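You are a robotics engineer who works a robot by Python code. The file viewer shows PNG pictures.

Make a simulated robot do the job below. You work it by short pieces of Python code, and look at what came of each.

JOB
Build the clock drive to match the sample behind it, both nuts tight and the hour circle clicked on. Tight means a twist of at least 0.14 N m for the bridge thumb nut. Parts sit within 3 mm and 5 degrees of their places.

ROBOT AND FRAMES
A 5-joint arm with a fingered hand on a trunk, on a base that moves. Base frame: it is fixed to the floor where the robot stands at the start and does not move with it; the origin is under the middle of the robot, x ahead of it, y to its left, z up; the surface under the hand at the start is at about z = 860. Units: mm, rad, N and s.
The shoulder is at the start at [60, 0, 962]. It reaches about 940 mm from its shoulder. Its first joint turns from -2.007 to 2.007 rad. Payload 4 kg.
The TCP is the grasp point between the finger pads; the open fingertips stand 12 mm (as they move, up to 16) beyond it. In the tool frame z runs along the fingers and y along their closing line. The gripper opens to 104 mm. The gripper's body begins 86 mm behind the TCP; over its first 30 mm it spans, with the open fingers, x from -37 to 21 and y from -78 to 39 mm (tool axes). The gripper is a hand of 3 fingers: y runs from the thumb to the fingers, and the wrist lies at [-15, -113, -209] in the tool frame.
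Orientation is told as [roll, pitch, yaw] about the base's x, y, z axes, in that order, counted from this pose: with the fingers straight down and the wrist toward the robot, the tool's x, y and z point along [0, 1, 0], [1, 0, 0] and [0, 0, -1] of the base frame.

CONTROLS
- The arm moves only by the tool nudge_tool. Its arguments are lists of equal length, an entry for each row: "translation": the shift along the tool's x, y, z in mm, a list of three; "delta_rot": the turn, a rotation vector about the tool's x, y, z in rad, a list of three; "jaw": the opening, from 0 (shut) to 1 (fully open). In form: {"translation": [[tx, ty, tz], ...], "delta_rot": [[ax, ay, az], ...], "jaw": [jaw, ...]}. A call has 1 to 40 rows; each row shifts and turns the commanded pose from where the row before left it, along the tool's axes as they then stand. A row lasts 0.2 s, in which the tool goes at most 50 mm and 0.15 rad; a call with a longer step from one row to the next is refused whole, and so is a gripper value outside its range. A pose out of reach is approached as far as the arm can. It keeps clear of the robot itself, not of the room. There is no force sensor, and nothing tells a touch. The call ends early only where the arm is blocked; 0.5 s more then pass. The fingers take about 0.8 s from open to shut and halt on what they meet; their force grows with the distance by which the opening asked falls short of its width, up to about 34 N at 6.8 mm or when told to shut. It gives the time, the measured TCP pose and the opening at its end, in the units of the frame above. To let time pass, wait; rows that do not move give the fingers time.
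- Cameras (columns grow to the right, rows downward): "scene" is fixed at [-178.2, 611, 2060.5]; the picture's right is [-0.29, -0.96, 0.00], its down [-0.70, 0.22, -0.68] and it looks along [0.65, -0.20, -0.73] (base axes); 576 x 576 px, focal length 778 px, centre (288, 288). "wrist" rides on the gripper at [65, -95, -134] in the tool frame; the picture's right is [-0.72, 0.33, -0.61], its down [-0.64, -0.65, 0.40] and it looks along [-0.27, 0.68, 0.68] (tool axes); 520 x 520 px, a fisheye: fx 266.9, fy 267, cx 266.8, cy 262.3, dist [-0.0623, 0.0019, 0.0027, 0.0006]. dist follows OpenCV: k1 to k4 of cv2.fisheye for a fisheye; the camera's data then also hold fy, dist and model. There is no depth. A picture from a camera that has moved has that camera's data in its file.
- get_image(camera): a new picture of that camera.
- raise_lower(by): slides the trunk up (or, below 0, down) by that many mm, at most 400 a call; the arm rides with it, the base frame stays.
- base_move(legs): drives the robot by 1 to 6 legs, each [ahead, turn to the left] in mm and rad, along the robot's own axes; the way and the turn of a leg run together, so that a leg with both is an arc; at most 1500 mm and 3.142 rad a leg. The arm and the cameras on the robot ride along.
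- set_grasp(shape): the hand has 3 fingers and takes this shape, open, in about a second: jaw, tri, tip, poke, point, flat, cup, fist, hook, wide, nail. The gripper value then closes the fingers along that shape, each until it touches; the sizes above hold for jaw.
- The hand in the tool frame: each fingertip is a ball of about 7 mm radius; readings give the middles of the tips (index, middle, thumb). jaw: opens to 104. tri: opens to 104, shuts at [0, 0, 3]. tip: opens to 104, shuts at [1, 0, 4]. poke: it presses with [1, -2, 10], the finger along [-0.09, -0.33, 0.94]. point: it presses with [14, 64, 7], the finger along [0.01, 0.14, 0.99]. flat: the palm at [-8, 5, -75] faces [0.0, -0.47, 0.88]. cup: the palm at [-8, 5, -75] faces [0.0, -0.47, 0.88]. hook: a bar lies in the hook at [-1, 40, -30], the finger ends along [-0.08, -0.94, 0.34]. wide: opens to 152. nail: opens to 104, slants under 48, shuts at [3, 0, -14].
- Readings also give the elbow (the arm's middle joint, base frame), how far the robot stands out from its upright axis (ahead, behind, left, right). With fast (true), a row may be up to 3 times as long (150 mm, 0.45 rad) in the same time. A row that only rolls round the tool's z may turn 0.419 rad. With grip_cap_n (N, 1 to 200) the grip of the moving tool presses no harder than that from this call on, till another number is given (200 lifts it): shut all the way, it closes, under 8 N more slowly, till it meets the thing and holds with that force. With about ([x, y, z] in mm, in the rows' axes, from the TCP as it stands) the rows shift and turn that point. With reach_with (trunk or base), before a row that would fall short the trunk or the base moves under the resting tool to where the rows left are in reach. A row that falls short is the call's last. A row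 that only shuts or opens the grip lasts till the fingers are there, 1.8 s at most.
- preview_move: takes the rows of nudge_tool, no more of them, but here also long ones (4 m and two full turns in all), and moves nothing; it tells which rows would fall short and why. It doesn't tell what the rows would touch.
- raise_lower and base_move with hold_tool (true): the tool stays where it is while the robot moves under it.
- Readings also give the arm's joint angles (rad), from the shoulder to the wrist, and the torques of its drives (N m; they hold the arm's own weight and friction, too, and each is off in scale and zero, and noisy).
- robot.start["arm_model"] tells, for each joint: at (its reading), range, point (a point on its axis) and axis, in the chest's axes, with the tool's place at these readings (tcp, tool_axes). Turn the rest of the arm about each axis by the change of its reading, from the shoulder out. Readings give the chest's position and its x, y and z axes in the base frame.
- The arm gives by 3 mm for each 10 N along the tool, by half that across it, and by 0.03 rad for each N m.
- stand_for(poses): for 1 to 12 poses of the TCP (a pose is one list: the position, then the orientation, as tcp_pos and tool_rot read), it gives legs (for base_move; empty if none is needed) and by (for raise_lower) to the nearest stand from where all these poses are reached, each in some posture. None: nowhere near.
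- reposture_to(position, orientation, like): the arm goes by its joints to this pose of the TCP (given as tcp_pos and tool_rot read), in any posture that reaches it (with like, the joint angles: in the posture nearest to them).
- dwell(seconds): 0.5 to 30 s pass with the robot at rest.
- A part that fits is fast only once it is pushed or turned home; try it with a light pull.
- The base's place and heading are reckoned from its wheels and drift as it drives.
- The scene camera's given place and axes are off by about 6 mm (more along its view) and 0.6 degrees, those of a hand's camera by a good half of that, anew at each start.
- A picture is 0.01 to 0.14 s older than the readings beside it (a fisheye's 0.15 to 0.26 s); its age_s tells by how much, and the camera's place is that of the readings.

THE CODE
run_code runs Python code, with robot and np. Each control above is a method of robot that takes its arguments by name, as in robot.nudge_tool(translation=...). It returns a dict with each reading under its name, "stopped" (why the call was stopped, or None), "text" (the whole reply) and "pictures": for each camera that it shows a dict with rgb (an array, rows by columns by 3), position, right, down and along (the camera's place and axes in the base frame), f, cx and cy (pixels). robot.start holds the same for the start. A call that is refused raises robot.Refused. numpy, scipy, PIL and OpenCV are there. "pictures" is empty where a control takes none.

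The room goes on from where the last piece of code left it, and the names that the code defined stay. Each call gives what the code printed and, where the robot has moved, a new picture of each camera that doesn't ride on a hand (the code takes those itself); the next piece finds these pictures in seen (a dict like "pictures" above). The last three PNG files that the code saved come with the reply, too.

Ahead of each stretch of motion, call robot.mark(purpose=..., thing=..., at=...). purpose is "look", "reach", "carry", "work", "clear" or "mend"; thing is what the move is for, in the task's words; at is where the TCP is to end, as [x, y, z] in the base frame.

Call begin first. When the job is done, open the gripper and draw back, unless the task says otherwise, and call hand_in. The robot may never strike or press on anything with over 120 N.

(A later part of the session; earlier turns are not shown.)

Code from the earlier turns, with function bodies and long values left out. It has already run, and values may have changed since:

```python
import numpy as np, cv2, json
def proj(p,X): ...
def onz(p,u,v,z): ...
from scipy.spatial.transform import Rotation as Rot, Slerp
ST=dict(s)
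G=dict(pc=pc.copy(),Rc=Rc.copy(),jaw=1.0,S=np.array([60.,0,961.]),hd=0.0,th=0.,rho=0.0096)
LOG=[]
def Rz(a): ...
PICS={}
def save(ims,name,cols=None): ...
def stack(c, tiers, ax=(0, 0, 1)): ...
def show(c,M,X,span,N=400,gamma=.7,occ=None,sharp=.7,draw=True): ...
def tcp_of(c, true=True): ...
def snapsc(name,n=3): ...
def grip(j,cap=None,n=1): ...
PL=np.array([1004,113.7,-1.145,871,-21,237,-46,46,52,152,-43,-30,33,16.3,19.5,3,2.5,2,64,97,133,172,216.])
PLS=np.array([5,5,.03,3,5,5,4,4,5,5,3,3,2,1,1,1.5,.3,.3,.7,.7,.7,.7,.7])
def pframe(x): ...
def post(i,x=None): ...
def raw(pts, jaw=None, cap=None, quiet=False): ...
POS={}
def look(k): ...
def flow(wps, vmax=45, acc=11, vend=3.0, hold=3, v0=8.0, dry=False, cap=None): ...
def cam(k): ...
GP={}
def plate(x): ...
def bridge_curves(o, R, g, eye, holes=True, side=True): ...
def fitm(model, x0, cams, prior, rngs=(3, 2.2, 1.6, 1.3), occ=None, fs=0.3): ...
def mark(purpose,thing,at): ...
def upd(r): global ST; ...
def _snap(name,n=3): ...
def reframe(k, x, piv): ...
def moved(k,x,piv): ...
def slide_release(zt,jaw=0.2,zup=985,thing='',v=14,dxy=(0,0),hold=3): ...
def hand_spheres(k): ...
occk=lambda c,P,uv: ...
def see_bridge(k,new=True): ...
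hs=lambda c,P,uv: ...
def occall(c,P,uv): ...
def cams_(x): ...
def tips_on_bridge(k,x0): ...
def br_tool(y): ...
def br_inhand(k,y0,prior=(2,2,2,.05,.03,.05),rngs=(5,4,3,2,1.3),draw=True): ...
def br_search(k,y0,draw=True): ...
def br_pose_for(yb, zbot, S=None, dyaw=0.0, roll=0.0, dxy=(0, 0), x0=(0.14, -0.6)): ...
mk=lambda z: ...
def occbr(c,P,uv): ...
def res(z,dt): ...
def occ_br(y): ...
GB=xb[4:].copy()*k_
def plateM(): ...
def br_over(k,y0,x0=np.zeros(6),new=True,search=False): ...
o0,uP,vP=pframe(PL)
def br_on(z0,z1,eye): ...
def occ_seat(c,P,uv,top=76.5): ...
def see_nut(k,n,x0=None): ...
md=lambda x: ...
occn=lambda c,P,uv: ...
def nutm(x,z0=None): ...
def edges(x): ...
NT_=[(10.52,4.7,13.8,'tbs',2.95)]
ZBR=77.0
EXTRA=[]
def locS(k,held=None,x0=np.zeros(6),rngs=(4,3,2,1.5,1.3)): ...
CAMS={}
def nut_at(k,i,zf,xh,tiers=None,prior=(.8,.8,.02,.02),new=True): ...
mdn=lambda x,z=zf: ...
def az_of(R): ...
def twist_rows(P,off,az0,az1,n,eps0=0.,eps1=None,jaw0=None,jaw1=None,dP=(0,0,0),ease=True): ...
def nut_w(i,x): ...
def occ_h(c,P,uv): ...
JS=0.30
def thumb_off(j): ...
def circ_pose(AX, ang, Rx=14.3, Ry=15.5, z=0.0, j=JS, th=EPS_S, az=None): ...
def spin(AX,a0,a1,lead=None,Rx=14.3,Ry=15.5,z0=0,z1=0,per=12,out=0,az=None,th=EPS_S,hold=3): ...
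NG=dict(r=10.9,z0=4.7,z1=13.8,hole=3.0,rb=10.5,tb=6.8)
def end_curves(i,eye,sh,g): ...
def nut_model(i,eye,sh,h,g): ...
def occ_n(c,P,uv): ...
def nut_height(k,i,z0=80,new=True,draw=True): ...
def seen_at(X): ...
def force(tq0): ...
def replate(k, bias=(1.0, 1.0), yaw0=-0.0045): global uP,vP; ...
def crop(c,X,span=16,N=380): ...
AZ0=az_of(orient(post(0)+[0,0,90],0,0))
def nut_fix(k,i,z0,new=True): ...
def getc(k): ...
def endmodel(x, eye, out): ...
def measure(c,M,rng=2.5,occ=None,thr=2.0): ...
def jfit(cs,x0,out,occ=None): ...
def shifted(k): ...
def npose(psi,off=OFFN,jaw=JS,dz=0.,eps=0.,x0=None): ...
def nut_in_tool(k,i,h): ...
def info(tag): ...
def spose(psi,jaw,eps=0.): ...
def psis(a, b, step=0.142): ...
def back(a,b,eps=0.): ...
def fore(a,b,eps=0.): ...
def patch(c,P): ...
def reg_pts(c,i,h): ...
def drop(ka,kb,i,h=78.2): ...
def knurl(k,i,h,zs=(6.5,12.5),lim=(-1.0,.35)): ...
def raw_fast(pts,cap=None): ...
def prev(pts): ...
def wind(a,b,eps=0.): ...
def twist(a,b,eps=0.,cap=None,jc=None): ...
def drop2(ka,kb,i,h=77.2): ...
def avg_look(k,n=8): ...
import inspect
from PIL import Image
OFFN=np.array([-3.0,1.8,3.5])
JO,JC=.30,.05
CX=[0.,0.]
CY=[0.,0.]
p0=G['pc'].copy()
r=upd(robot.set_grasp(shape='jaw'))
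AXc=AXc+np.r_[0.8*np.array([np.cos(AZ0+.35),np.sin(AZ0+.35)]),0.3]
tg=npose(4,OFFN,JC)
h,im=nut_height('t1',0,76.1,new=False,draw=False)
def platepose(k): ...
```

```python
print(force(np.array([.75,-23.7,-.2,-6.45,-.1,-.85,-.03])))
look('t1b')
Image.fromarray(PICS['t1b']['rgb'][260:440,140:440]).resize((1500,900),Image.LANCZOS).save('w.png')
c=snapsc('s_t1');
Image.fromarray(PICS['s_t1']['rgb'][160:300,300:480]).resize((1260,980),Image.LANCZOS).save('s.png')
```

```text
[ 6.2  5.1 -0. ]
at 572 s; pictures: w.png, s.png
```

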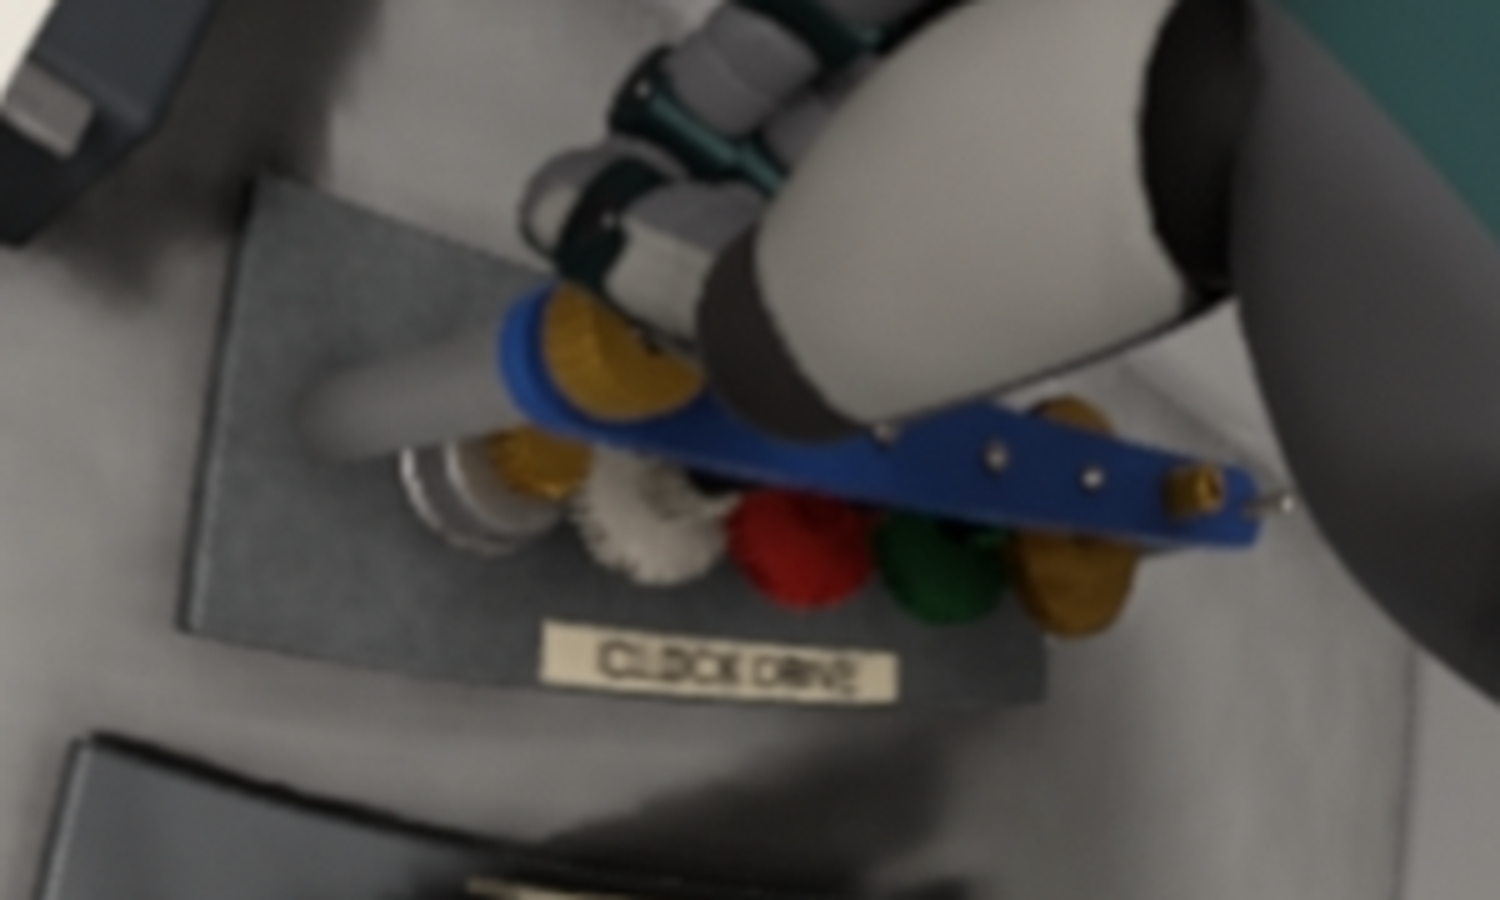

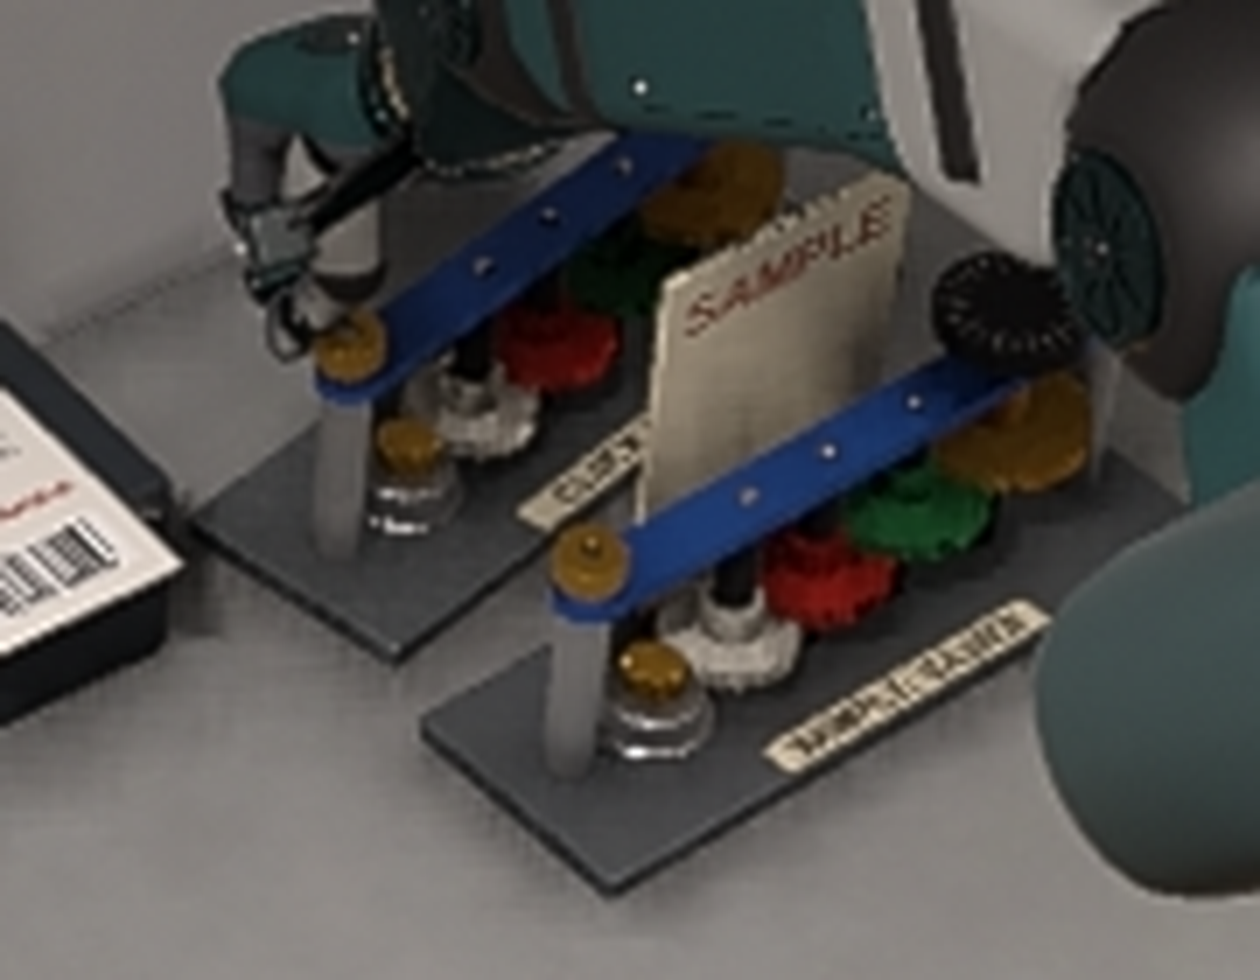

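```python
def tilted(k,x):
    # camera in the plate's frame when the plate is shifted (x0,x1), turned (x2) and rocked about its front edge (x3), end-up (x4); x5: height
    c=dict(cam(k));o=post(0)-vP*46-[0,0,6]
    R=Rz(x[2])@Rot.from_rotvec(uP*x[3]+vP*x[4]).as_matrix();t=np.array([x[0],x[1],x[5]])
    c['position']=o+R.T@(np.array(c['position'])+[1.,1.4,-1]-o-t)
    for a in('right','down','along'): c[a]=R.T@np.array(c[a])
    return c,(lambda P:o+t+R@(np.array(P)-o))
k='t1b';M=plate(PL)+EXTRA
md=lambda x,eye:M+bridge_curves(post(0)+[0,0,ZBR]-uP*.4,Rz(PL[2]),GB,eye)
def occ(c,P,uv): return occ_seat(c,P,uv,ZBR)|((uv[:,0]>375)&(uv[:,1]>195)&(uv[:,1]<330+(uv[:,0]-375)*1.1))|((uv[:,0]>243)&(uv[:,0]<375)&(uv[:,1]<345)&(uv[:,1]<315+(uv[:,0]-250)*.7))
res=[]
for t0 in (0.06,.1,.14,.18):
    x,sd,rms,n=fitm(md,[0,0,0,t0,0,0],lambda x:[tilted(k,x)[0]],[5,5,.03,.1,.003,1],occ=occ,rngs=(7,5,4,3,2,1.5,1.3));print(x[[0,1,5]],np.degrees(x[2:5]),rms,n);res.append((rms/n,x))
x=min(res,key=lambda r:r[0])[1];c,T=tilted(k,x)
Pn=T(post(0)+[0,0,85.3]);print('nut now',Pn,'moved',Pn-post(0)-[0,0,85.3],'in tool',G['Rc'].T@(Pn-G['pc']-[1,1.4,-1]))
save([show(c,md(x,c['position'])+nut_model(0,c['position'],[0,0],76.1,NG),post(0)+uP*40+[0,0,40],260,1000,occ=occ)],'a.png')
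```

```text
[-7.03 -5.93  0.4 ] [ 2.42  0.37 -0.03] 0.4465311317953277 262
[-7.02 -5.93  0.37] [ 2.41  0.36 -0.04] 0.44722900442009345 262
[-7.   -5.92  0.36] [ 2.4   0.35 -0.04] 0.447242271987642 262
[-7.03 -5.92  0.38] [ 2.42  0.38 -0.03] 0.44555404512984215 261
nut now [987.76 112.22 959.81] moved [-8.48 -4.47  0.69] in tool [-6.07 -7.63  3.55]
at 572 s; pictures: a.png
```

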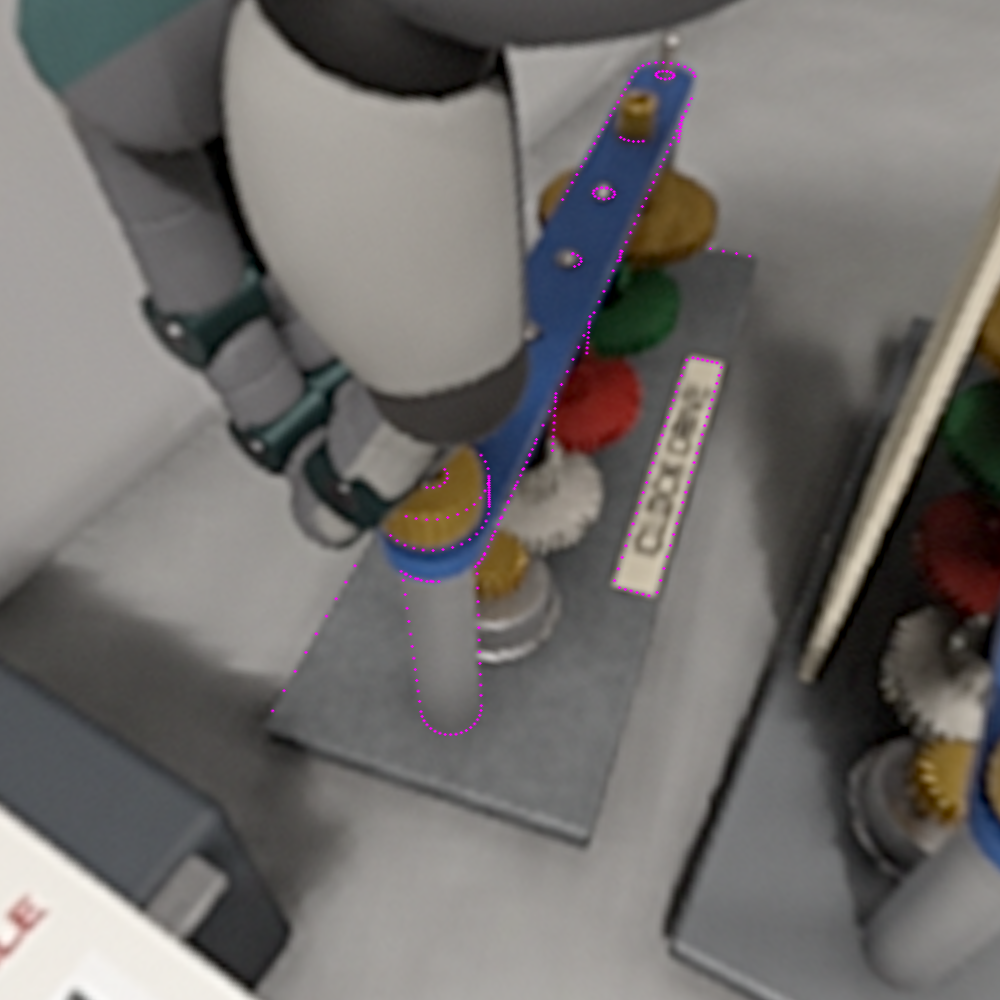

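```python
B0=np.array([.75,-23.6,-.28,-6.45,-.1,-.85,-.03])
for L_ in LOG:
    if L_['time_s']>400:
        f=np.array(L_['fingertips']);print(round(L_['time_s'],1),L_['shape'],'w',L_['gripper_width'],'q7 %.2f'%L_['joint angles'][6],f[0],f[1],f[2],np.round(L_['joint torques'],2)[[0,1,3,5,6]])
```

```text
29.4 q7 -0.00 [ 5.8 23.1  3.9] [-11.4  22.    4.9] [-10.5 -17.8   1. ] [ -1.74 -24.16  -5.91  -0.37   0.13]
438.3 jaw w 27.8 q7 -0.00 [ 5.8 23.1  3.9] [-11.4  22.    4.9] [  1.8 -15.    2.2] [ -4.62 -17.49   0.43   2.62   0.02]
439.2 jaw w 32.4 q7 -0.01 [ 5.8 23.1  3.9] [-11.4  22.    4.9] [ -2.9 -24.    2.6] [ -6.27 -13.89   3.18   3.51   0.17]
442.6 jaw w 31.0 q7 0.00 [ 5.8 23.1  3.9] [-11.4  22.    4.9] [ -0.4 -24.2   2.7] [  0.52 -26.1   -6.69  -0.99  -0.01]
444.2 jaw w 30.6 q7 -0.00 [ 5.8 23.1  3.9] [-11.4  22.    4.9] [ -0.4 -24.2   2.7] [  0.65 -24.15  -6.63  -0.83  -0.02]
446.3 jaw w 30.6 q7 -0.58 [ 5.8 23.1  3.9] [-11.4  22.    4.9] [ -0.4 -24.2   2.7] [  0.98 -23.12  -6.56  -0.8   -0.01]
447.0 jaw w 28.0 q7 -0.58 [ 6.6 16.5  2.1] [-11.   19.1   3.2] [  1.1 -14.9   1.3] [  0.47 -24.23  -6.73  -1.27  -0.04]
447.7 jaw w 19.8 q7 -0.58 [ 6.7 14.7  2.5] [-10.8  16.8   3.6] [  0.9 -14.7   1.4] [  1.31 -23.78  -6.68  -1.18  -0.1 ]
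448.9 jaw w 17.9 q7 -0.12 [ 5.7 14.   4.4] [-11.8  14.8   3.2] [  0.3 -14.3   2.6] [  2.28 -24.45  -6.72  -1.11  -0.07]
450.1 jaw w 17.2 q7 0.33 [ 5.7 14.   4.4] [-11.8  14.8   3.2] [  0.4 -15.    2.7] [  2.56 -25.11  -7.46  -1.57   0.  ]
450.7 jaw w 17.2 q7 0.33 [ 5.7 14.   4.4] [-11.8  14.8   3.2] [  0.4 -15.    2.7] [  2.9  -25.14  -7.5   -1.48  -0.05]
453.1 jaw w 28.4 q7 -0.70 [ 6.5 21.2  4. ] [-11.   20.7   4.6] [ -0.7 -21.6   3.2] [  0.56 -23.52  -6.09  -0.93  -0.03]
456.0 jaw w 18.3 q7 0.43 [ 5.8 13.9  3.9] [-10.6  16.6   4.1] [  1.  -13.4   1.6] [  1.46 -23.15  -5.69  -0.53  -0.1 ]
459.2 jaw w 28.1 q7 -0.70 [ 6.1 21.6  3.8] [-11.4  21.5   4. ] [  0.5 -20.8   3. ] [  0.24 -23.62  -6.15  -0.92  -0.01]
461.8 jaw w 16.8 q7 0.42 [ 6.3 14.4  3.3] [-10.8  16.4   4.1] [  1.1 -14.5   1.6] [  0.53 -23.12  -5.68  -0.59  -0.05]
464.9 jaw w 28.6 q7 -0.70 [ 5.6 20.3  3.4] [-11.5  21.    4.3] [ -0.1 -22.7   3.3] [  0.54 -22.95  -6.63  -0.82   0.02]
467.6 jaw w 16.9 q7 0.43 [ 7.2 13.8  3.2] [-11.4  15.1   4.2] [ -0.1 -15.    1.6] [ -0.19 -22.72  -5.49  -0.28   0.04]
470.7 jaw w 29.3 q7 -0.69 [ 6.  20.9  3.7] [-11.  21.   4.] [ -0.1 -22.    2.9] [  0.44 -22.75  -6.44  -0.82  -0.03]
473.5 jaw w 16.4 q7 0.43 [ 5.7 11.5  3.7] [-12.3  16.2   3.9] [  0.8 -14.    1.3] [  1.93 -22.99  -4.23   0.14  -0.12]
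476.8 jaw w 28.7 q7 -0.58 [ 5.9 21.5  3.8] [-10.7  20.7   4.4] [  0.3 -21.6   3.6] [  0.92 -23.    -6.6   -0.78   0.02]
477.2 jaw w 28.7 q7 -0.58 [ 5.9 21.5  3.8] [-10.7  20.7   4.4] [  0.3 -21.6   3.6] [  0.73 -23.43  -6.41  -0.83  -0.02]
478.7 jaw w 16.8 q7 -0.58 [ 6.7 14.8  4.5] [-10.4  16.8   4.9] [  0.7 -14.5   3.1] [  1.11 -24.06  -6.48  -0.93  -0.1 ]
479.9 jaw w 16.6 q7 -0.49 [ 7.  14.4  4. ] [-10.4  16.8   4.9] [  0.7 -14.5   3.1] [  1.62 -23.26  -6.    -0.73  -0.05]
480.8 jaw w 16.3 q7 -0.39 [ 6.8 15.1  4.5] [-10.9  15.1   2.6] [  1.1 -15.1   3.4] [  1.67 -23.5   -5.83  -0.66  -0.11]
481.7 jaw w 16.5 q7 -0.29 [ 6.8 15.1  4.5] [-10.9  15.1   2.6] [  1.1 -15.1   3.4] [  1.69 -24.64  -6.69  -0.99  -0.1 ]
482.6 jaw w 16.6 q7 -0.20 [ 6.4 14.8  3.8] [-10.6  15.8   2.6] [  1.1 -15.1   3.4] [  1.01 -24.43  -6.68  -0.99  -0.1 ]
483.9 jaw w 14.9 q7 -0.20 [ 6.9 11.5  3.3] [-12.   14.8   3.5] [  1.1 -13.1   2.1] [  2.27 -25.05  -7.38  -1.33  -0.04]
484.8 jaw w 14.9 q7 -0.11 [ 6.4 13.4  3.1] [-12.3  14.6   2.5] [  1.1 -13.1   2.1] [  3.1  -24.41  -6.63  -1.12  -0.1 ]
485.7 jaw w 14.9 q7 -0.02 [ 6.4 13.4  3.1] [-12.3  14.6   2.5] [  1.1 -13.1   2.1] [  3.45 -25.41  -7.35  -1.08  -0.15]
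486.6 jaw w 14.3 q7 0.07 [ 6.4 13.4  3.1] [-12.3  14.6   2.5] [  1.1 -13.1   2.1] [  4.05 -25.09  -7.49  -1.06  -0.13]
487.5 jaw w 14.3 q7 0.16 [ 6.3 11.5  3.6] [-12.3  14.6   2.5] [  0.5 -12.7   1.7] [  4.38 -25.21  -7.49  -1.22  -0.13]
489.1 jaw w 28.0 q7 0.17 [ 6.7 21.5  3.6] [-10.9  21.4   4. ] [  0.  -21.2   2.8] [  0.83 -23.63  -6.71  -0.83  -0.04]
490.3 jaw w 72.3 q7 -0.27 [ 5.4 43.4  3.8] [-11.4  43.3   3.8] [  0.  -43.9   2.9] [  0.66 -23.19  -6.7   -0.87  -0.01]
491.2 tip w 93.6 q7 -0.26 [-0.2 56.7  3.5] [ -8.8  -3.7 -45.8] [  0.1 -59.    1.5] [  0.74 -23.61  -6.58  -0.82  -0.03]
493.3 tip w 30.0 q7 -0.58 [ 1.7 22.4  3.9] [ -8.9  -3.8 -47.1] [ -0.5 -24.4   3.3] [  0.72 -23.48  -6.24  -0.88  -0.03]
494.5 tip w 31.5 q7 -0.89 [ 0.3 23.2  4.2] [ -8.9  -3.8 -47.1] [ -0.5 -24.4   3.3] [  0.51 -22.24  -5.86  -1.03  -0.02]
498.5 tip w 16.4 q7 0.85 [ 0.6 16.   3.6] [ -9.1  -3.7 -58. ] [  0.  -15.5   3.2] [ -0.53 -23.02  -6.74  -1.14  -0.05]
501.5 tip w 31.7 q7 -0.89 [-0.4 22.6  4.4] [ -9.3  -4.2 -46.2] [  0.  -23.9   3.5] [  0.63 -22.25  -5.79  -1.04  -0.06]
505.6 tip w 16.5 q7 0.86 [ 0.  15.9  4.3] [ -7.4  -2.3 -58.6] [ -0.2 -15.5   3.6] [  0.16 -22.42  -6.36  -1.09  -0.07]
508.6 tip w 29.7 q7 -0.90 [ 0.4 22.7  3.9] [ -8.9  -3.3 -48.3] [ -0.2 -23.5   2.6] [  0.17 -23.21  -5.7   -1.07  -0.06]
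512.9 tip w 15.4 q7 0.86 [ 0.  15.8  4. ] [ -8.8  -3.7 -59.4] [  0.2 -15.5   3.1] [ -1.7  -23.17  -6.51  -1.46   0.07]
515.6 tip w 33.3 q7 -0.59 [-0.5 22.8  4. ] [ -9.1  -3.8 -46.7] [ -0.9 -24.2   3.1] [  1.06 -23.04  -6.46  -0.79  -0.04]
516.0 tip w 33.3 q7 -0.59 [-0.5 22.8  4. ] [ -9.1  -3.8 -46.7] [ -0.9 -24.2   3.1] [  0.71 -23.47  -6.47  -0.82   0.02]
517.2 tip w 33.3 q7 -0.89 [-0.5 22.8  4. ] [ -9.1  -3.8 -46.7] [ -0.9 -24.2   3.1] [  0.54 -23.2   -5.79  -1.03   0.02]
521.4 tip w 18.2 q7 0.86 [ 0.1 15.5  3.1] [ -8.3  -2.6 -58.1] [ -1.2 -14.8   2.6] [ -0.76 -22.4   -6.32  -1.32   0.06]
524.3 tip w 32.3 q7 -0.89 [ 0.4 23.3  3.7] [ -8.3  -3.7 -47.2] [  0.5 -24.1   3.4] [  1.08 -22.33  -6.05  -0.93   0.03]
528.6 tip w 17.8 q7 0.86 [ 0.9 17.7  4.2] [ -7.6  -2.2 -58.4] [  0.3 -16.3   3.5] [  0.26 -22.75  -6.24  -1.09  -0.05]
531.3 tip w 31.3 q7 -0.59 [ 1.  22.8  3.5] [ -9.2  -4.  -47. ] [ -0.6 -22.4   2.6] [  1.17 -23.99  -6.46  -0.88  -0.03]
531.8 tip w 31.3 q7 -0.59 [ 1.  22.8  3.5] [ -9.2  -4.  -47. ] [ -0.6 -22.4   2.6] [  0.84 -23.5   -6.5   -0.85  -0.01]
533.1 tip w 31.3 q7 -0.89 [-0.2 22.7  4.2] [ -9.2  -4.  -47. ] [ -0.6 -22.4   2.6] [  0.65 -22.73  -5.85  -1.06  -0.07]
537.3 tip w 19.3 q7 0.86 [ 0.  16.6  3.6] [ -8.5  -3.8 -58.2] [  0.6 -14.9   2.7] [  0.45 -23.06  -6.02  -1.18  -0.01]
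540.1 tip w 32.4 q7 -0.89 [ 0.2 23.7  4.7] [ -9.   -4.3 -47. ] [  0.5 -23.6   2.6] [  0.64 -22.72  -5.83  -1.    -0.02]
544.4 tip w 19.1 q7 0.86 [-0.1 15.4  3.9] [ -8.4  -1.8 -58.8] [  0.6 -15.2   1.1] [  0.13 -23.44  -6.49  -1.2   -0.02]
547.1 tip w 32.5 q7 -0.59 [ 0.  23.1  3.8] [ -8.9  -3.9 -48.7] [ -0.5 -23.3   3. ] [  1.   -23.78  -6.16  -0.76  -0.05]
547.5 tip w 32.5 q7 -0.59 [ 0.  23.1  3.8] [ -8.9  -3.9 -48.7] [ -0.5 -23.3   3. ] [  0.77 -23.09  -6.39  -0.82  -0.03]
548.8 tip w 32.5 q7 -0.89 [ 0.  23.1  3.8] [ -8.9  -3.9 -48.7] [ -0.5 -23.3   3. ] [  0.76 -22.88  -6.12  -0.89   0.  ]
553.1 tip w 20.0 q7 0.86 [-0.5 16.2  3.9] [ -7.7  -3.2 -57.4] [  0.  -14.8   2.2] [  0.5  -22.14  -5.11  -0.62  -0.09]
555.9 tip w 30.8 q7 -0.89 [-0.7 23.1  3.8] [ -9.2  -2.6 -46.4] [ -0.3 -24.4   2.7] [  0.62 -22.46  -6.23  -0.89   0.  ]
559.9 tip w 16.4 q7 0.86 [ 0.5 15.   4.1] [ -9.1  -1.1 -59.2] [ -0.6 -15.9   2.7] [ -0.17 -20.95  -3.86  -0.34  -0.09]
562.7 tip w 34.4 q7 -0.59 [-1.  22.4  3.3] [ -9.2  -4.1 -46.5] [  0.1 -23.2   3.6] [  0.25 -23.36  -6.35  -0.78   0.02]
563.2 tip w 34.4 q7 -0.59 [-1.  22.4  3.3] [ -9.2  -4.1 -46.5] [  0.1 -23.2   3.6] [  0.98 -23.48  -6.45  -0.84   0.02]
564.9 tip w 59.9 q7 -0.41 [ 0.3 38.   3.7] [ -9.2  -4.1 -46.5] [ -0.6 -39.3   3.1] [  1.   -24.23  -6.19  -0.94  -0.09]
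565.8 jaw w 95.6 q7 -0.41 [ 5.7 56.9  3.7] [-11.3  54.7   4.1] [  0.1 -59.1   1.2] [  0.83 -23.63  -6.5   -0.92  -0.02]
568.1 jaw w 31.5 q7 -0.41 [ 6.3 22.9  3.9] [-11.1  22.6   3.4] [  0.2 -24.5   2.9] [  0.69 -23.88  -6.37  -0.83  -0.04]
569.0 jaw w 21.9 q7 -0.41 [ 6.  14.5  3.4] [-10.8  16.    2.6] [  0.9 -13.7   2.8] [  0.77 -24.51  -6.81  -1.26  -0.05]
569.7 jaw w 16.5 q7 -0.41 [ 7.5 12.7  2.7] [-10.8  15.    3.3] [  0.9 -13.7   2.8] [  1.27 -23.52  -7.56  -1.41  -0.1 ]
571.8 jaw w 6.4 q7 -0.07 [5.5 7.  3.2] [-11.3   9.    3.5] [10.   0.2 -0.7] [  4.34 -22.67  -4.17   0.44  -0.28]
at 572 s; pictures: none, as the robot has not moved
```

```python
for L_ in LOG:
    if 370<L_['time_s']<438.5:
        f=np.array(L_['fingertips']);print(round(L_['time_s'],1),L_['shape'],'w',L_['gripper_width'],'q7 %.2f'%L_['joint angles'][6],np.round(L_['tcp_pos'],1),f[0],f[1],f[2],np.round(L_['joint torques'],2)[[0,1,3,5,6]])
```

```text
380.0 tip w 19.0 q7 -0.59 [ 708.   170.9 1058.5] [ 0.6 15.   4.4] [ -7.8  -1.9 -57.6] [  0.2 -15.5   1.5] [  0.37 -16.95  -6.1   -1.11   0.01]
381.4 tip w 19.0 q7 -0.59 [ 793.7  305.7 1057.6] [ 0.6 15.   4.4] [ -7.8  -1.9 -57.6] [  0.2 -15.5   1.5] [  0.58 -16.66  -6.44  -1.02  -0.01]
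386.5 tip w 19.0 q7 -0.61 [1043.6   18.5  976.1] [ 0.6 15.   4.4] [ -7.8  -1.9 -57.6] [  0.2 -15.5   1.5] [  0.69 -25.51  -7.08  -1.02  -0.03]
388.0 tip w 19.0 q7 -0.61 [1044.4   16.7  971.6] [ 0.6 15.   4.4] [ -7.8  -1.9 -57.6] [  0.2 -15.5   1.5] [  0.8  -25.55  -7.06  -1.03  -0.02]
389.7 tip w 19.0 q7 -0.61 [1044.6   17.9  968.3] [ 0.6 15.   4.4] [ -7.8  -1.9 -57.6] [  0.2 -15.5   1.5] [  0.73 -25.79  -6.83  -1.08  -0.04]
391.4 tip w 19.0 q7 -0.61 [1043.9   18.5  961.2] [ 0.6 15.   4.4] [ -7.8  -1.9 -57.6] [  0.2 -15.5   1.5] [  0.88 -25.79  -6.98  -1.01  -0.03]
391.7 tip w 19.0 q7 -0.61 [1043.9   18.5  961.3] [ 0.6 15.   4.4] [ -7.8  -1.9 -57.6] [  0.2 -15.5   1.5] [  0.64 -25.77  -6.9   -1.05   0.  ]
393.4 tip w 19.0 q7 -0.61 [1044.    17.5  952.8] [ 0.6 15.   4.4] [ -7.8  -1.9 -57.6] [  0.2 -15.5   1.5] [  0.83 -25.68  -7.1   -1.06  -0.04]
393.7 tip w 19.0 q7 -0.61 [1044.    17.5  952.8] [ 0.6 15.   4.4] [ -7.8  -1.9 -57.6] [  0.2 -15.5   1.5] [  0.89 -25.77  -6.98  -1.02  -0.03]
395.4 tip w 19.0 q7 -0.61 [1045.    18.5  949.2] [ 0.6 15.   4.4] [ -7.8  -1.9 -57.6] [ -1.2 -16.4   1.8] [  0.71 -22.9   -5.31  -0.6    0.  ]
396.7 tip w 38.2 q7 -0.61 [1044.8   19.2  947.3] [ 0.8 24.9  3.6] [ -9.5  -3.5 -47.6] [  0.2 -26.2   3.6] [  0.79 -25.41  -6.63  -0.92  -0.05]
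398.4 tip w 38.6 q7 -0.52 [1031.6   40.4 1004.7] [ 0.8 24.9  3.6] [ -9.5  -3.5 -47.6] [  0.2 -26.2   3.6] [  0.94 -24.54  -6.43  -0.96  -0.06]
402.5 tip w 101.6 q7 0.01 [545.8 352.7 897.2] [-1.1 58.5  1.7] [ -9.4  -3.6 -47.7] [ -0.1 -60.    1.3] [  0.84 -14.27  -2.78  -0.86  -0.04]
403.4 jaw w 96.7 q7 0.01 [545.8 352.5 897.4] [ 6.7 58.3  2.4] [-10.4  52.    5. ] [ -0.7 -60.4   1.9] [  0.63 -14.3   -2.56  -0.85  -0.06]
405.5 jaw w 34.5 q7 -0.00 [543.3 350.4 881.7] [ 6.2 24.2  3.9] [-11.1  23.9   4.4] [  0.1 -24.5   2.3] [  0.96 -14.66  -2.19  -0.82  -0.03]
406.4 jaw w 19.9 q7 -0.00 [543.3 350.4 881.7] [ 6.9 14.4  4.1] [-11.8  16.1   3.4] [  0.  -15.2   2.8] [  0.98 -14.32  -2.25  -0.82  -0.07]
407.2 jaw w 18.2 q7 -0.00 [543.4 350.4 881.7] [ 6.4 13.8  4.3] [-10.5  14.9   2.1] [  0.  -15.2   2.8] [  0.64 -14.22  -2.41  -0.85  -0.03]
411.5 jaw w 16.0 q7 -0.00 [1000.   117.2  978.9] [ 5.8 14.2  2.5] [-10.9  14.9   4.8] [  0.2 -15.    3.9] [  0.76 -24.69  -6.61  -0.93  -0.06]
412.8 jaw w 15.9 q7 -0.00 [997.2 117.1 978.8] [ 5.8 14.2  2.5] [-10.9  14.9   4.8] [  0.2 -15.    3.9] [  0.86 -24.13  -6.76  -0.85  -0.02]
414.5 jaw w 14.6 q7 -0.00 [998.6 117.9 970.5] [ 5.7 13.9  3.8] [-10.9  14.9   4.8] [  0.2 -15.    3.9] [  0.48 -24.71  -6.58  -0.83  -0.01]
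416.2 jaw w 14.4 q7 -0.00 [998.8 116.5 969.3] [ 5.7 13.9  3.8] [-10.9  14.9   4.8] [  0.2 -15.    3.9] [  0.9  -24.72  -6.68  -0.89  -0.04]
417.9 jaw w 15.3 q7 -0.00 [998.6 116.2 965.6] [ 5.7 13.9  3.8] [-10.2  15.4   3.5] [  0.2 -15.    3.9] [  0.24 -21.81  -4.99  -0.25  -0.03]
419.8 jaw w 15.0 q7 0.37 [1000.   116.7  967.4] [ 5.7 13.9  3.8] [-11.3  14.7   3.6] [  0.2 -16.2   3.1] [  0.07 -22.57  -5.85  -0.69  -0.02]
421.0 jaw w 30.5 q7 0.38 [999.2 117.8 964. ] [ 5.8 23.1  3.9] [-10.9  23.2   4.3] [  0.2 -23.9   3.2] [  0.81 -23.77  -6.36  -0.91  -0.04]
422.5 jaw w 30.5 q7 0.00 [1001.1  113.7  966.9] [ 5.8 23.1  3.9] [-11.4  22.    4.9] [  0.2 -23.9   3.2] [  0.74 -23.55  -6.49  -0.85  -0.01]
427.8 jaw w 30.2 q7 0.00 [1023.4   99.4  967.3] [ 5.8 23.1  3.9] [-11.4  22.    4.9] [ -2.5 -24.3   3. ] [ -1.55 -25.02  -6.95  -1.16   0.12]
433.7 jaw w 31.3 q7 -0.01 [1022.9   99.8  967.2] [ 5.8 23.1  3.9] [-11.4  22.    4.9] [ -2.5 -24.3   3. ] [ -1.82 -24.84  -6.71  -1.04   0.13]
434.8 jaw w 30.8 q7 0.00 [1007.6  116.   967.5] [ 5.8 23.1  3.9] [-11.4  22.    4.9] [  4.3 -24.7   3.7] [  0.12 -23.81  -7.34  -1.29  -0.02]
435.9 jaw w 31.0 q7 0.01 [1019.   128.8  964.8] [ 5.8 23.1  3.9] [-11.4  22.    4.9] [  3.5 -24.2   3.2] [  4.74 -25.04  -7.92  -1.84  -0.25]
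437.2 jaw w 29.4 q7 -0.00 [1034.9  113.5  965.2] [ 5.8 23.1  3.9] [-11.4  22.    4.9] [-10.5 -17.8   1. ] [ -1.74 -24.16  -5.91  -0.37   0.13]
438.3 jaw w 27.8 q7 -0.00 [1027.8  101.6  970.8] [ 5.8 23.1  3.9] [-11.4  22.    4.9] [  1.8 -15.    2.2] [ -4.62 -17.49   0.43   2.62   0.02]
at 572 s; pictures: none, as the robot has not moved
```

```python
ks=list(PICS.keys());print(ks[-40:]);print([k for k in ks[-40:] if k in CAMS])
print(NG, NT_)
ims=[]
for k in ks[-14:]:
    if k in CAMS and k not in('t1',):
        try:
            h,im=nut_height(k,0,76.5,new=False,draw=False);i2=crop(CAMS[k],post(0)+[0,0,84],34,400).copy();cv2.putText(i2,k+' %.2f'%h,(5,25),0,.8,(255,0,0),2);ims.append(i2)
        except Exception as e: print(k,e)
while len(ims)%4: ims.append(ims[0]*0)
Image.fromarray(np.vstack([np.hstack(ims[i:i+4]) for i in range(0,len(ims),4)])).save('a.png')
```

```text
['y5', 'y6', 'y7', 'n1', 'n2', 'n3', 'n4', 'n5', 'n6', 'n7', 'n8', 'n9', 'n10', 'n11', 'n12', 'n13', 'n14', 'n15', 'n16', 'n17', 'n18', 'n19', 'o0', 'o1', 'o2', 'o3', 'o4', 'o5', 'o6', 'o7', 'o8', 'o9', 'o10', 'o11', 'o12', 'o13', 'o14', 'o15', 't1b', 's_t1']
['n4', 'n5', 'n6', 'n7', 'n8', 'n9', 'n10', 'n11', 'n12', 'n13', 'n15', 'n16', 'n17', 'n18', 'n19', 'o0', 'o1', 'o2', 'o3', 'o4', 'o5', 'o6', 'o7', 'o8', 'o9', 'o10', 'o11', 'o12', 'o13', 'o14', 'o15']
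{'r': 10.9, 'z0': 4.7, 'z1': 13.8, 'hole': 3.0, 'rb': 10.5, 'tb': 6.8} [(10.52, 4.7, 13.8, 'tbs', 2.95)]
o4 nut foot over plate 77.33 shift [0.53 0.26] sd [0.16 0.08 0.2 ] rms 0.38 56
o5 nut foot over plate 77.37 shift [0.44 0.19] sd [0.17 0.09 0.22] rms 0.37 43
o6 nut foot over plate 77.60 shift [0.53 0.26] sd [0.21 0.1  0.27] rms 0.36 46
o7 nut foot over plate 77.78 shift [ 0.13 -0.15] sd [0.28 0.14 0.37] rms 0.37 45
o8 nut foot over plate 78.20 shift [0.3  0.09] sd [0.22 0.1  0.32] rms 0.35 39
o9 nut foot over plate 78.18 shift [-0.06 -0.03] sd [0.29 0.16 0.42] rms 0.42 39
o10 nut foot over plate 77.83 shift [ 0.63 -0.02] sd [0.19 0.11 0.16] rms 0.42 96
o11 nut foot over plate 81.11 shift [-7.31  0.84] sd [0.93 0.39 1.32] rms 0.34 54
o12 nut foot over plate 77.18 shift [0.43 0.02] sd [0.15 0.08 0.14] rms 0.39 118
o13 nut foot over plate 76.55 shift [0.35 0.16] sd [0.16 0.14 0.16] rms 0.44 100
o14 nut foot over plate 76.14 shift [0.86 0.09] sd [0.16 0.11 0.15] rms 0.41 108
o15 nut foot over plate 76.07 shift [0.48 0.12] sd [0.15 0.09 0.16] rms 0.41 92
at 572 s; pictures: a.png
```

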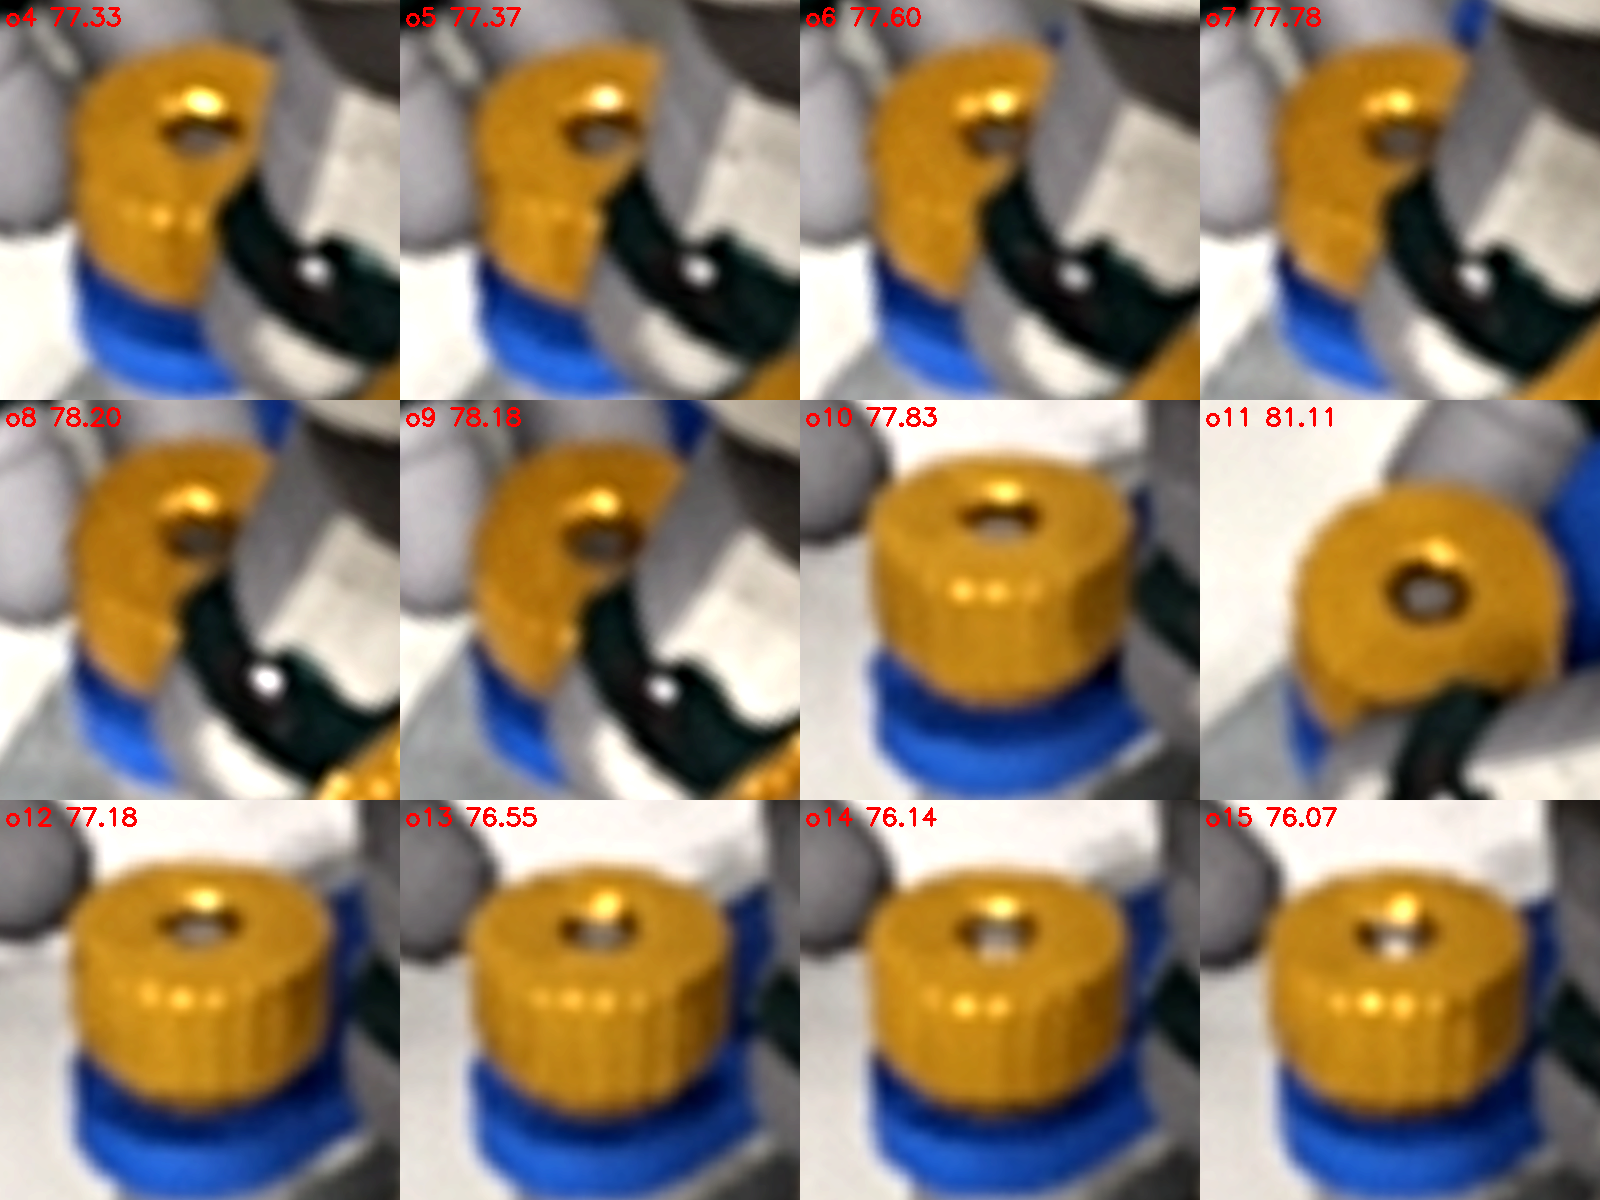

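```python
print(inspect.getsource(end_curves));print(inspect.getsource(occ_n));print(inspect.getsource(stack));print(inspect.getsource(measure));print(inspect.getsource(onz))
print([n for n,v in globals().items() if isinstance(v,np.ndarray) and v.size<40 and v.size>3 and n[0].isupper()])
c=CAMS['t0'];print(onz(c,(350/2,961/2),PL[3]+90.5))
ims=[]
for k in ['n4','n10','n13','o10','o12','o15','t0']:
    Ps=onz(CAMS['t0'],(350/2,961/2),PL[3]+90.5);Ps=np.array(Ps).ravel()
    ims.append(crop(CAMS[k],Ps-[0,0,8],44,400))
while len(ims)%4: ims.append(ims[0]*0)
Image.fromarray(np.vstack([np.hstack(ims[i:i+4]) for i in range(0,len(ims),4)])).save('a.png')
```

```text
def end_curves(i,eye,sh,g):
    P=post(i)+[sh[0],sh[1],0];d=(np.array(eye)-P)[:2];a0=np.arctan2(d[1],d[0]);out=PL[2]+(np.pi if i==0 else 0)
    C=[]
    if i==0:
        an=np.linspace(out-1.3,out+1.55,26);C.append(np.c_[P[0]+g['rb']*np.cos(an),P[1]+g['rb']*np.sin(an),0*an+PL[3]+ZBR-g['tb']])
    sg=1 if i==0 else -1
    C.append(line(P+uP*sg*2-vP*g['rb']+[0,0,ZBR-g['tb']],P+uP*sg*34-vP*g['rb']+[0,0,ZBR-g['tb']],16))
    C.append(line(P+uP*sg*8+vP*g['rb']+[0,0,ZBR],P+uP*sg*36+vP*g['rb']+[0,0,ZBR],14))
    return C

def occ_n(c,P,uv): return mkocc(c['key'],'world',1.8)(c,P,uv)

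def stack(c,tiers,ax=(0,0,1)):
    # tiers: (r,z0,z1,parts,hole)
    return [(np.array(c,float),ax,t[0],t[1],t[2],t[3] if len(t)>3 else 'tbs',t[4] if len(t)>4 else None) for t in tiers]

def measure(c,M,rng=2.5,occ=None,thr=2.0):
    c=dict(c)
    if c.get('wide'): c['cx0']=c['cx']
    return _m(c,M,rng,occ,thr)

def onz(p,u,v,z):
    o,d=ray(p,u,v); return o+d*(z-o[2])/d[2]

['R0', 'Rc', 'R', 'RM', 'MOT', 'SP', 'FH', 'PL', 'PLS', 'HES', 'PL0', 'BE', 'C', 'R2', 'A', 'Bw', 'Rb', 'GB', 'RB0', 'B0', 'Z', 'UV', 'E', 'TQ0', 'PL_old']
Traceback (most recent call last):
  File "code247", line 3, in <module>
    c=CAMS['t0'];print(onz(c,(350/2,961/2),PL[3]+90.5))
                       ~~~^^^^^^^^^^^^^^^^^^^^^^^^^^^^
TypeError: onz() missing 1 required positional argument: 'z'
at 572 s; pictures: none, as the robot has not moved
```

```python
print(PLS,GB)
Ps=onz(CAMS['t0'],350/2,961/2,PL[3]+90.5);print(Ps)
ims=[]
for k in ['n4','n10','n13','o10','o12','o15','t0','t1b']:
    ims.append(crop(CAMS.get(k) or cam(k),Ps-[0,0,8],44,400))
while len(ims)%4: ims.append(ims[0]*0)
Image.fromarray(np.vstack([np.hstack(ims[i:i+4]) for i in range(0,len(ims),4)])).save('a.png')
# which saved pictures see the sample's nut from low and near
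out=[]
for k,p in PICS.items():
    if 'pc' in p:
        c=CAMS.get(k) or cam(k);d=np.array(c['position'])-Ps;uv=proj(c,Ps[None])[0]
        if np.hypot(uv[0]-266,uv[1]-262)<235: out.append((round(np.degrees(np.arcsin(d[2]/np.linalg.norm(d)))),round(np.linalg.norm(d)),k,uv.round()))
for o in sorted(out,key=lambda o:o[0])[:40]: print(o)
```

```text
[5.   5.   0.03 3.   5.   5.   4.   4.   5.   5.   3.   3.   2.   1.   1.   1.5  0.3  0.3  0.7  0.7  0.7  0.7  0.7 ] [ 20.93   6.6   -0.34  -0.26   3.15   3.15   5.78  63.9   96.89 132.81 171.71 215.9 ]
[877.24  79.61 964.31]
(1, 654, 't6', array([399., 415.]))
(1, 655, 't7', array([398., 415.]))
(2, 656, 't5', array([398., 416.]))
(2, 656, 't8', array([393., 415.]))
(2, 656, 't9', array([393., 415.]))
(2, 656, 't10', array([393., 415.]))
(2, 656, 't11', array([393., 415.]))
(2, 656, 'u0', array([393., 415.]))
(2, 656, 'u1', array([393., 415.]))
(2, 656, 'u2', array([393., 415.]))
(2, 656, 'u3', array([393., 415.]))
(2, 656, 'u4', array([393., 415.]))
(2, 656, 'u5', array([393., 415.]))
(2, 656, 'u6', array([393., 415.]))
(2, 656, 'u7', array([393., 415.]))
(2, 656, 'u8', array([393., 415.]))
(2, 656, 'w0', array([393., 415.]))
(2, 656, 'w1', array([393., 415.]))
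(2, 656, 'w2', array([393., 415.]))
(2, 656, 'w3', array([393., 415.]))
(7, 769, 't4', array([370., 439.]))
(8, 721, 't2', array([379., 375.]))
(8, 724, 't3', array([377., 375.]))
(27, 437, 'v5', array([384., 430.]))
(28, 437, 'v4', array([382., 431.]))
(29, 387, 'x2', array([274., 355.]))
(30, 366, 'x4', array([236., 486.]))
(31, 361, 'x3', array([262., 372.]))
(38, 595, 'v1', array([292., 263.]))
(43, 262, 'm5', array([310., 387.]))
(45, 524, 'v3', array([302., 420.]))
(47, 132, 'o0', array([154., 468.]))
(48, 131, 'n17', array([152., 466.]))
(48, 132, 'n19', array([153., 466.]))
(49, 491, 'v2', array([259., 305.]))
(51, 167, 'o7', array([237., 494.]))
(52, 156, 't1', array([231., 491.]))
(52, 171, 'o8', array([251., 495.]))
(52, 163, 't1b', array([223., 492.]))
(53, 174, 'o9', array([267., 494.]))
at 572 s; pictures: a.png
```

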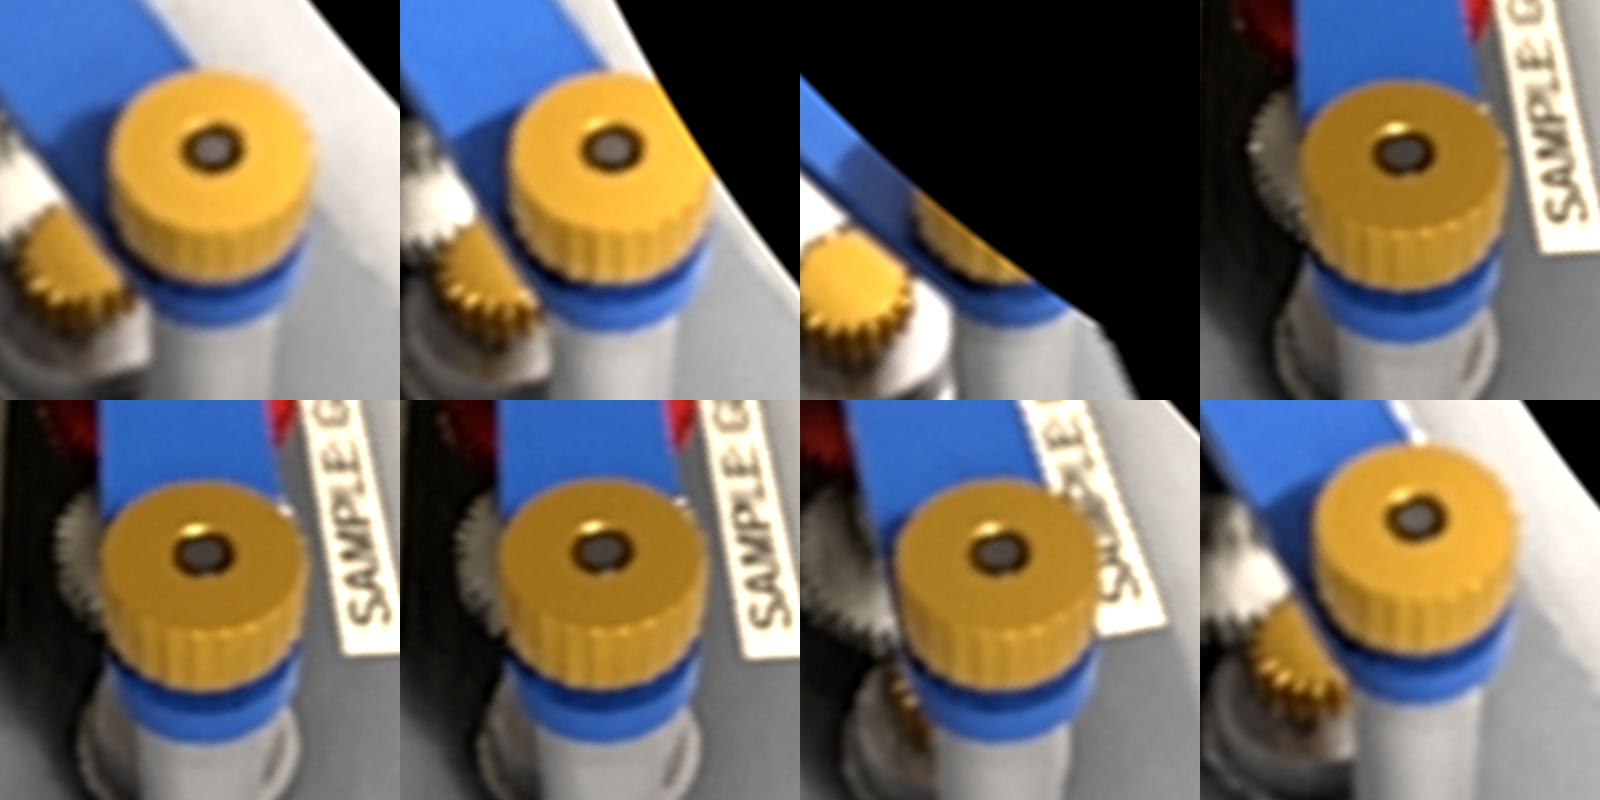

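```python
def with_PL(P,f):
    global PL,uP,vP
    old=PL.copy();PL=P.copy();_,uP,vP=pframe(PL)
    try: return f()
    finally: PL=old;_,uP,vP=pframe(PL)
# sample axis from two points along its bridge
Pa=onz(CAMS['t0'],350/2,961/2,PL[3]+90.5);Pb=onz(CAMS['t0'],566/2,1015/2,PL[3]+78);print(Pa,Pb,np.arctan2(*(Pb-Pa)[1::-1]))
PSm=PL.copy();PSm[:2]=Pa[:2];PSm[2]=np.arctan2(*(Pb-Pa)[1::-1])
ims=[]
def fs():
    for k in ['n4','o0','n17','n19','o10','o12','o13','o15','t0']:
        c=CAMS[k];oc=lambda c,P,uv:np.hypot(uv[:,0]-266,uv[:,1]-262)>262
        x,sd,rms,n=fitm(lambda x,eye:nut_model(0,eye,x[:2],x[2],NG),[0,0,76],[c],[2,2,4],occ=oc,rngs=(5,4,3,2,1.5,1.3))
        print(k,x,sd,'rms %.2f'%rms,n)
        ims.append(show(c,nut_model(0,c['position'],x[:2],x[2],NG),post(0)+[0,0,83],50,500,occ=oc,gamma=.7))
with_PL(PSm,fs)
Image.fromarray(np.vstack([np.hstack(ims[i:i+3]) for i in range(0,9,3)])).save('a.png')
```

```text
[877.24  79.61 964.31] [920.9  -46.61 951.81] -1.237731130950645
n4 [-1.42 -0.96 76.31] [0.08 0.1  0.21] rms 0.45 125
o0 [-0.23  0.27 76.53] [0.06 0.1  0.14] rms 0.42 127
n17 [-0.28  0.3  76.3 ] [0.07 0.09 0.14] rms 0.45 127
n19 [-0.4   0.13 76.49] [0.07 0.1  0.14] rms 0.45 124
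o10 [-0.44  0.12 76.5 ] [0.06 0.08 0.13] rms 0.44 126
o12 [-0.44  0.22 76.47] [0.06 0.07 0.12] rms 0.42 124
o13 [-0.2   0.49 76.33] [0.06 0.08 0.12] rms 0.43 127
o15 [-0.36  0.08 76.75] [0.06 0.09 0.13] rms 0.44 126
t0 [ 0.14  0.25 76.63] [0.07 0.11 0.17] rms 0.48 126
at 572 s; pictures: a.png
```

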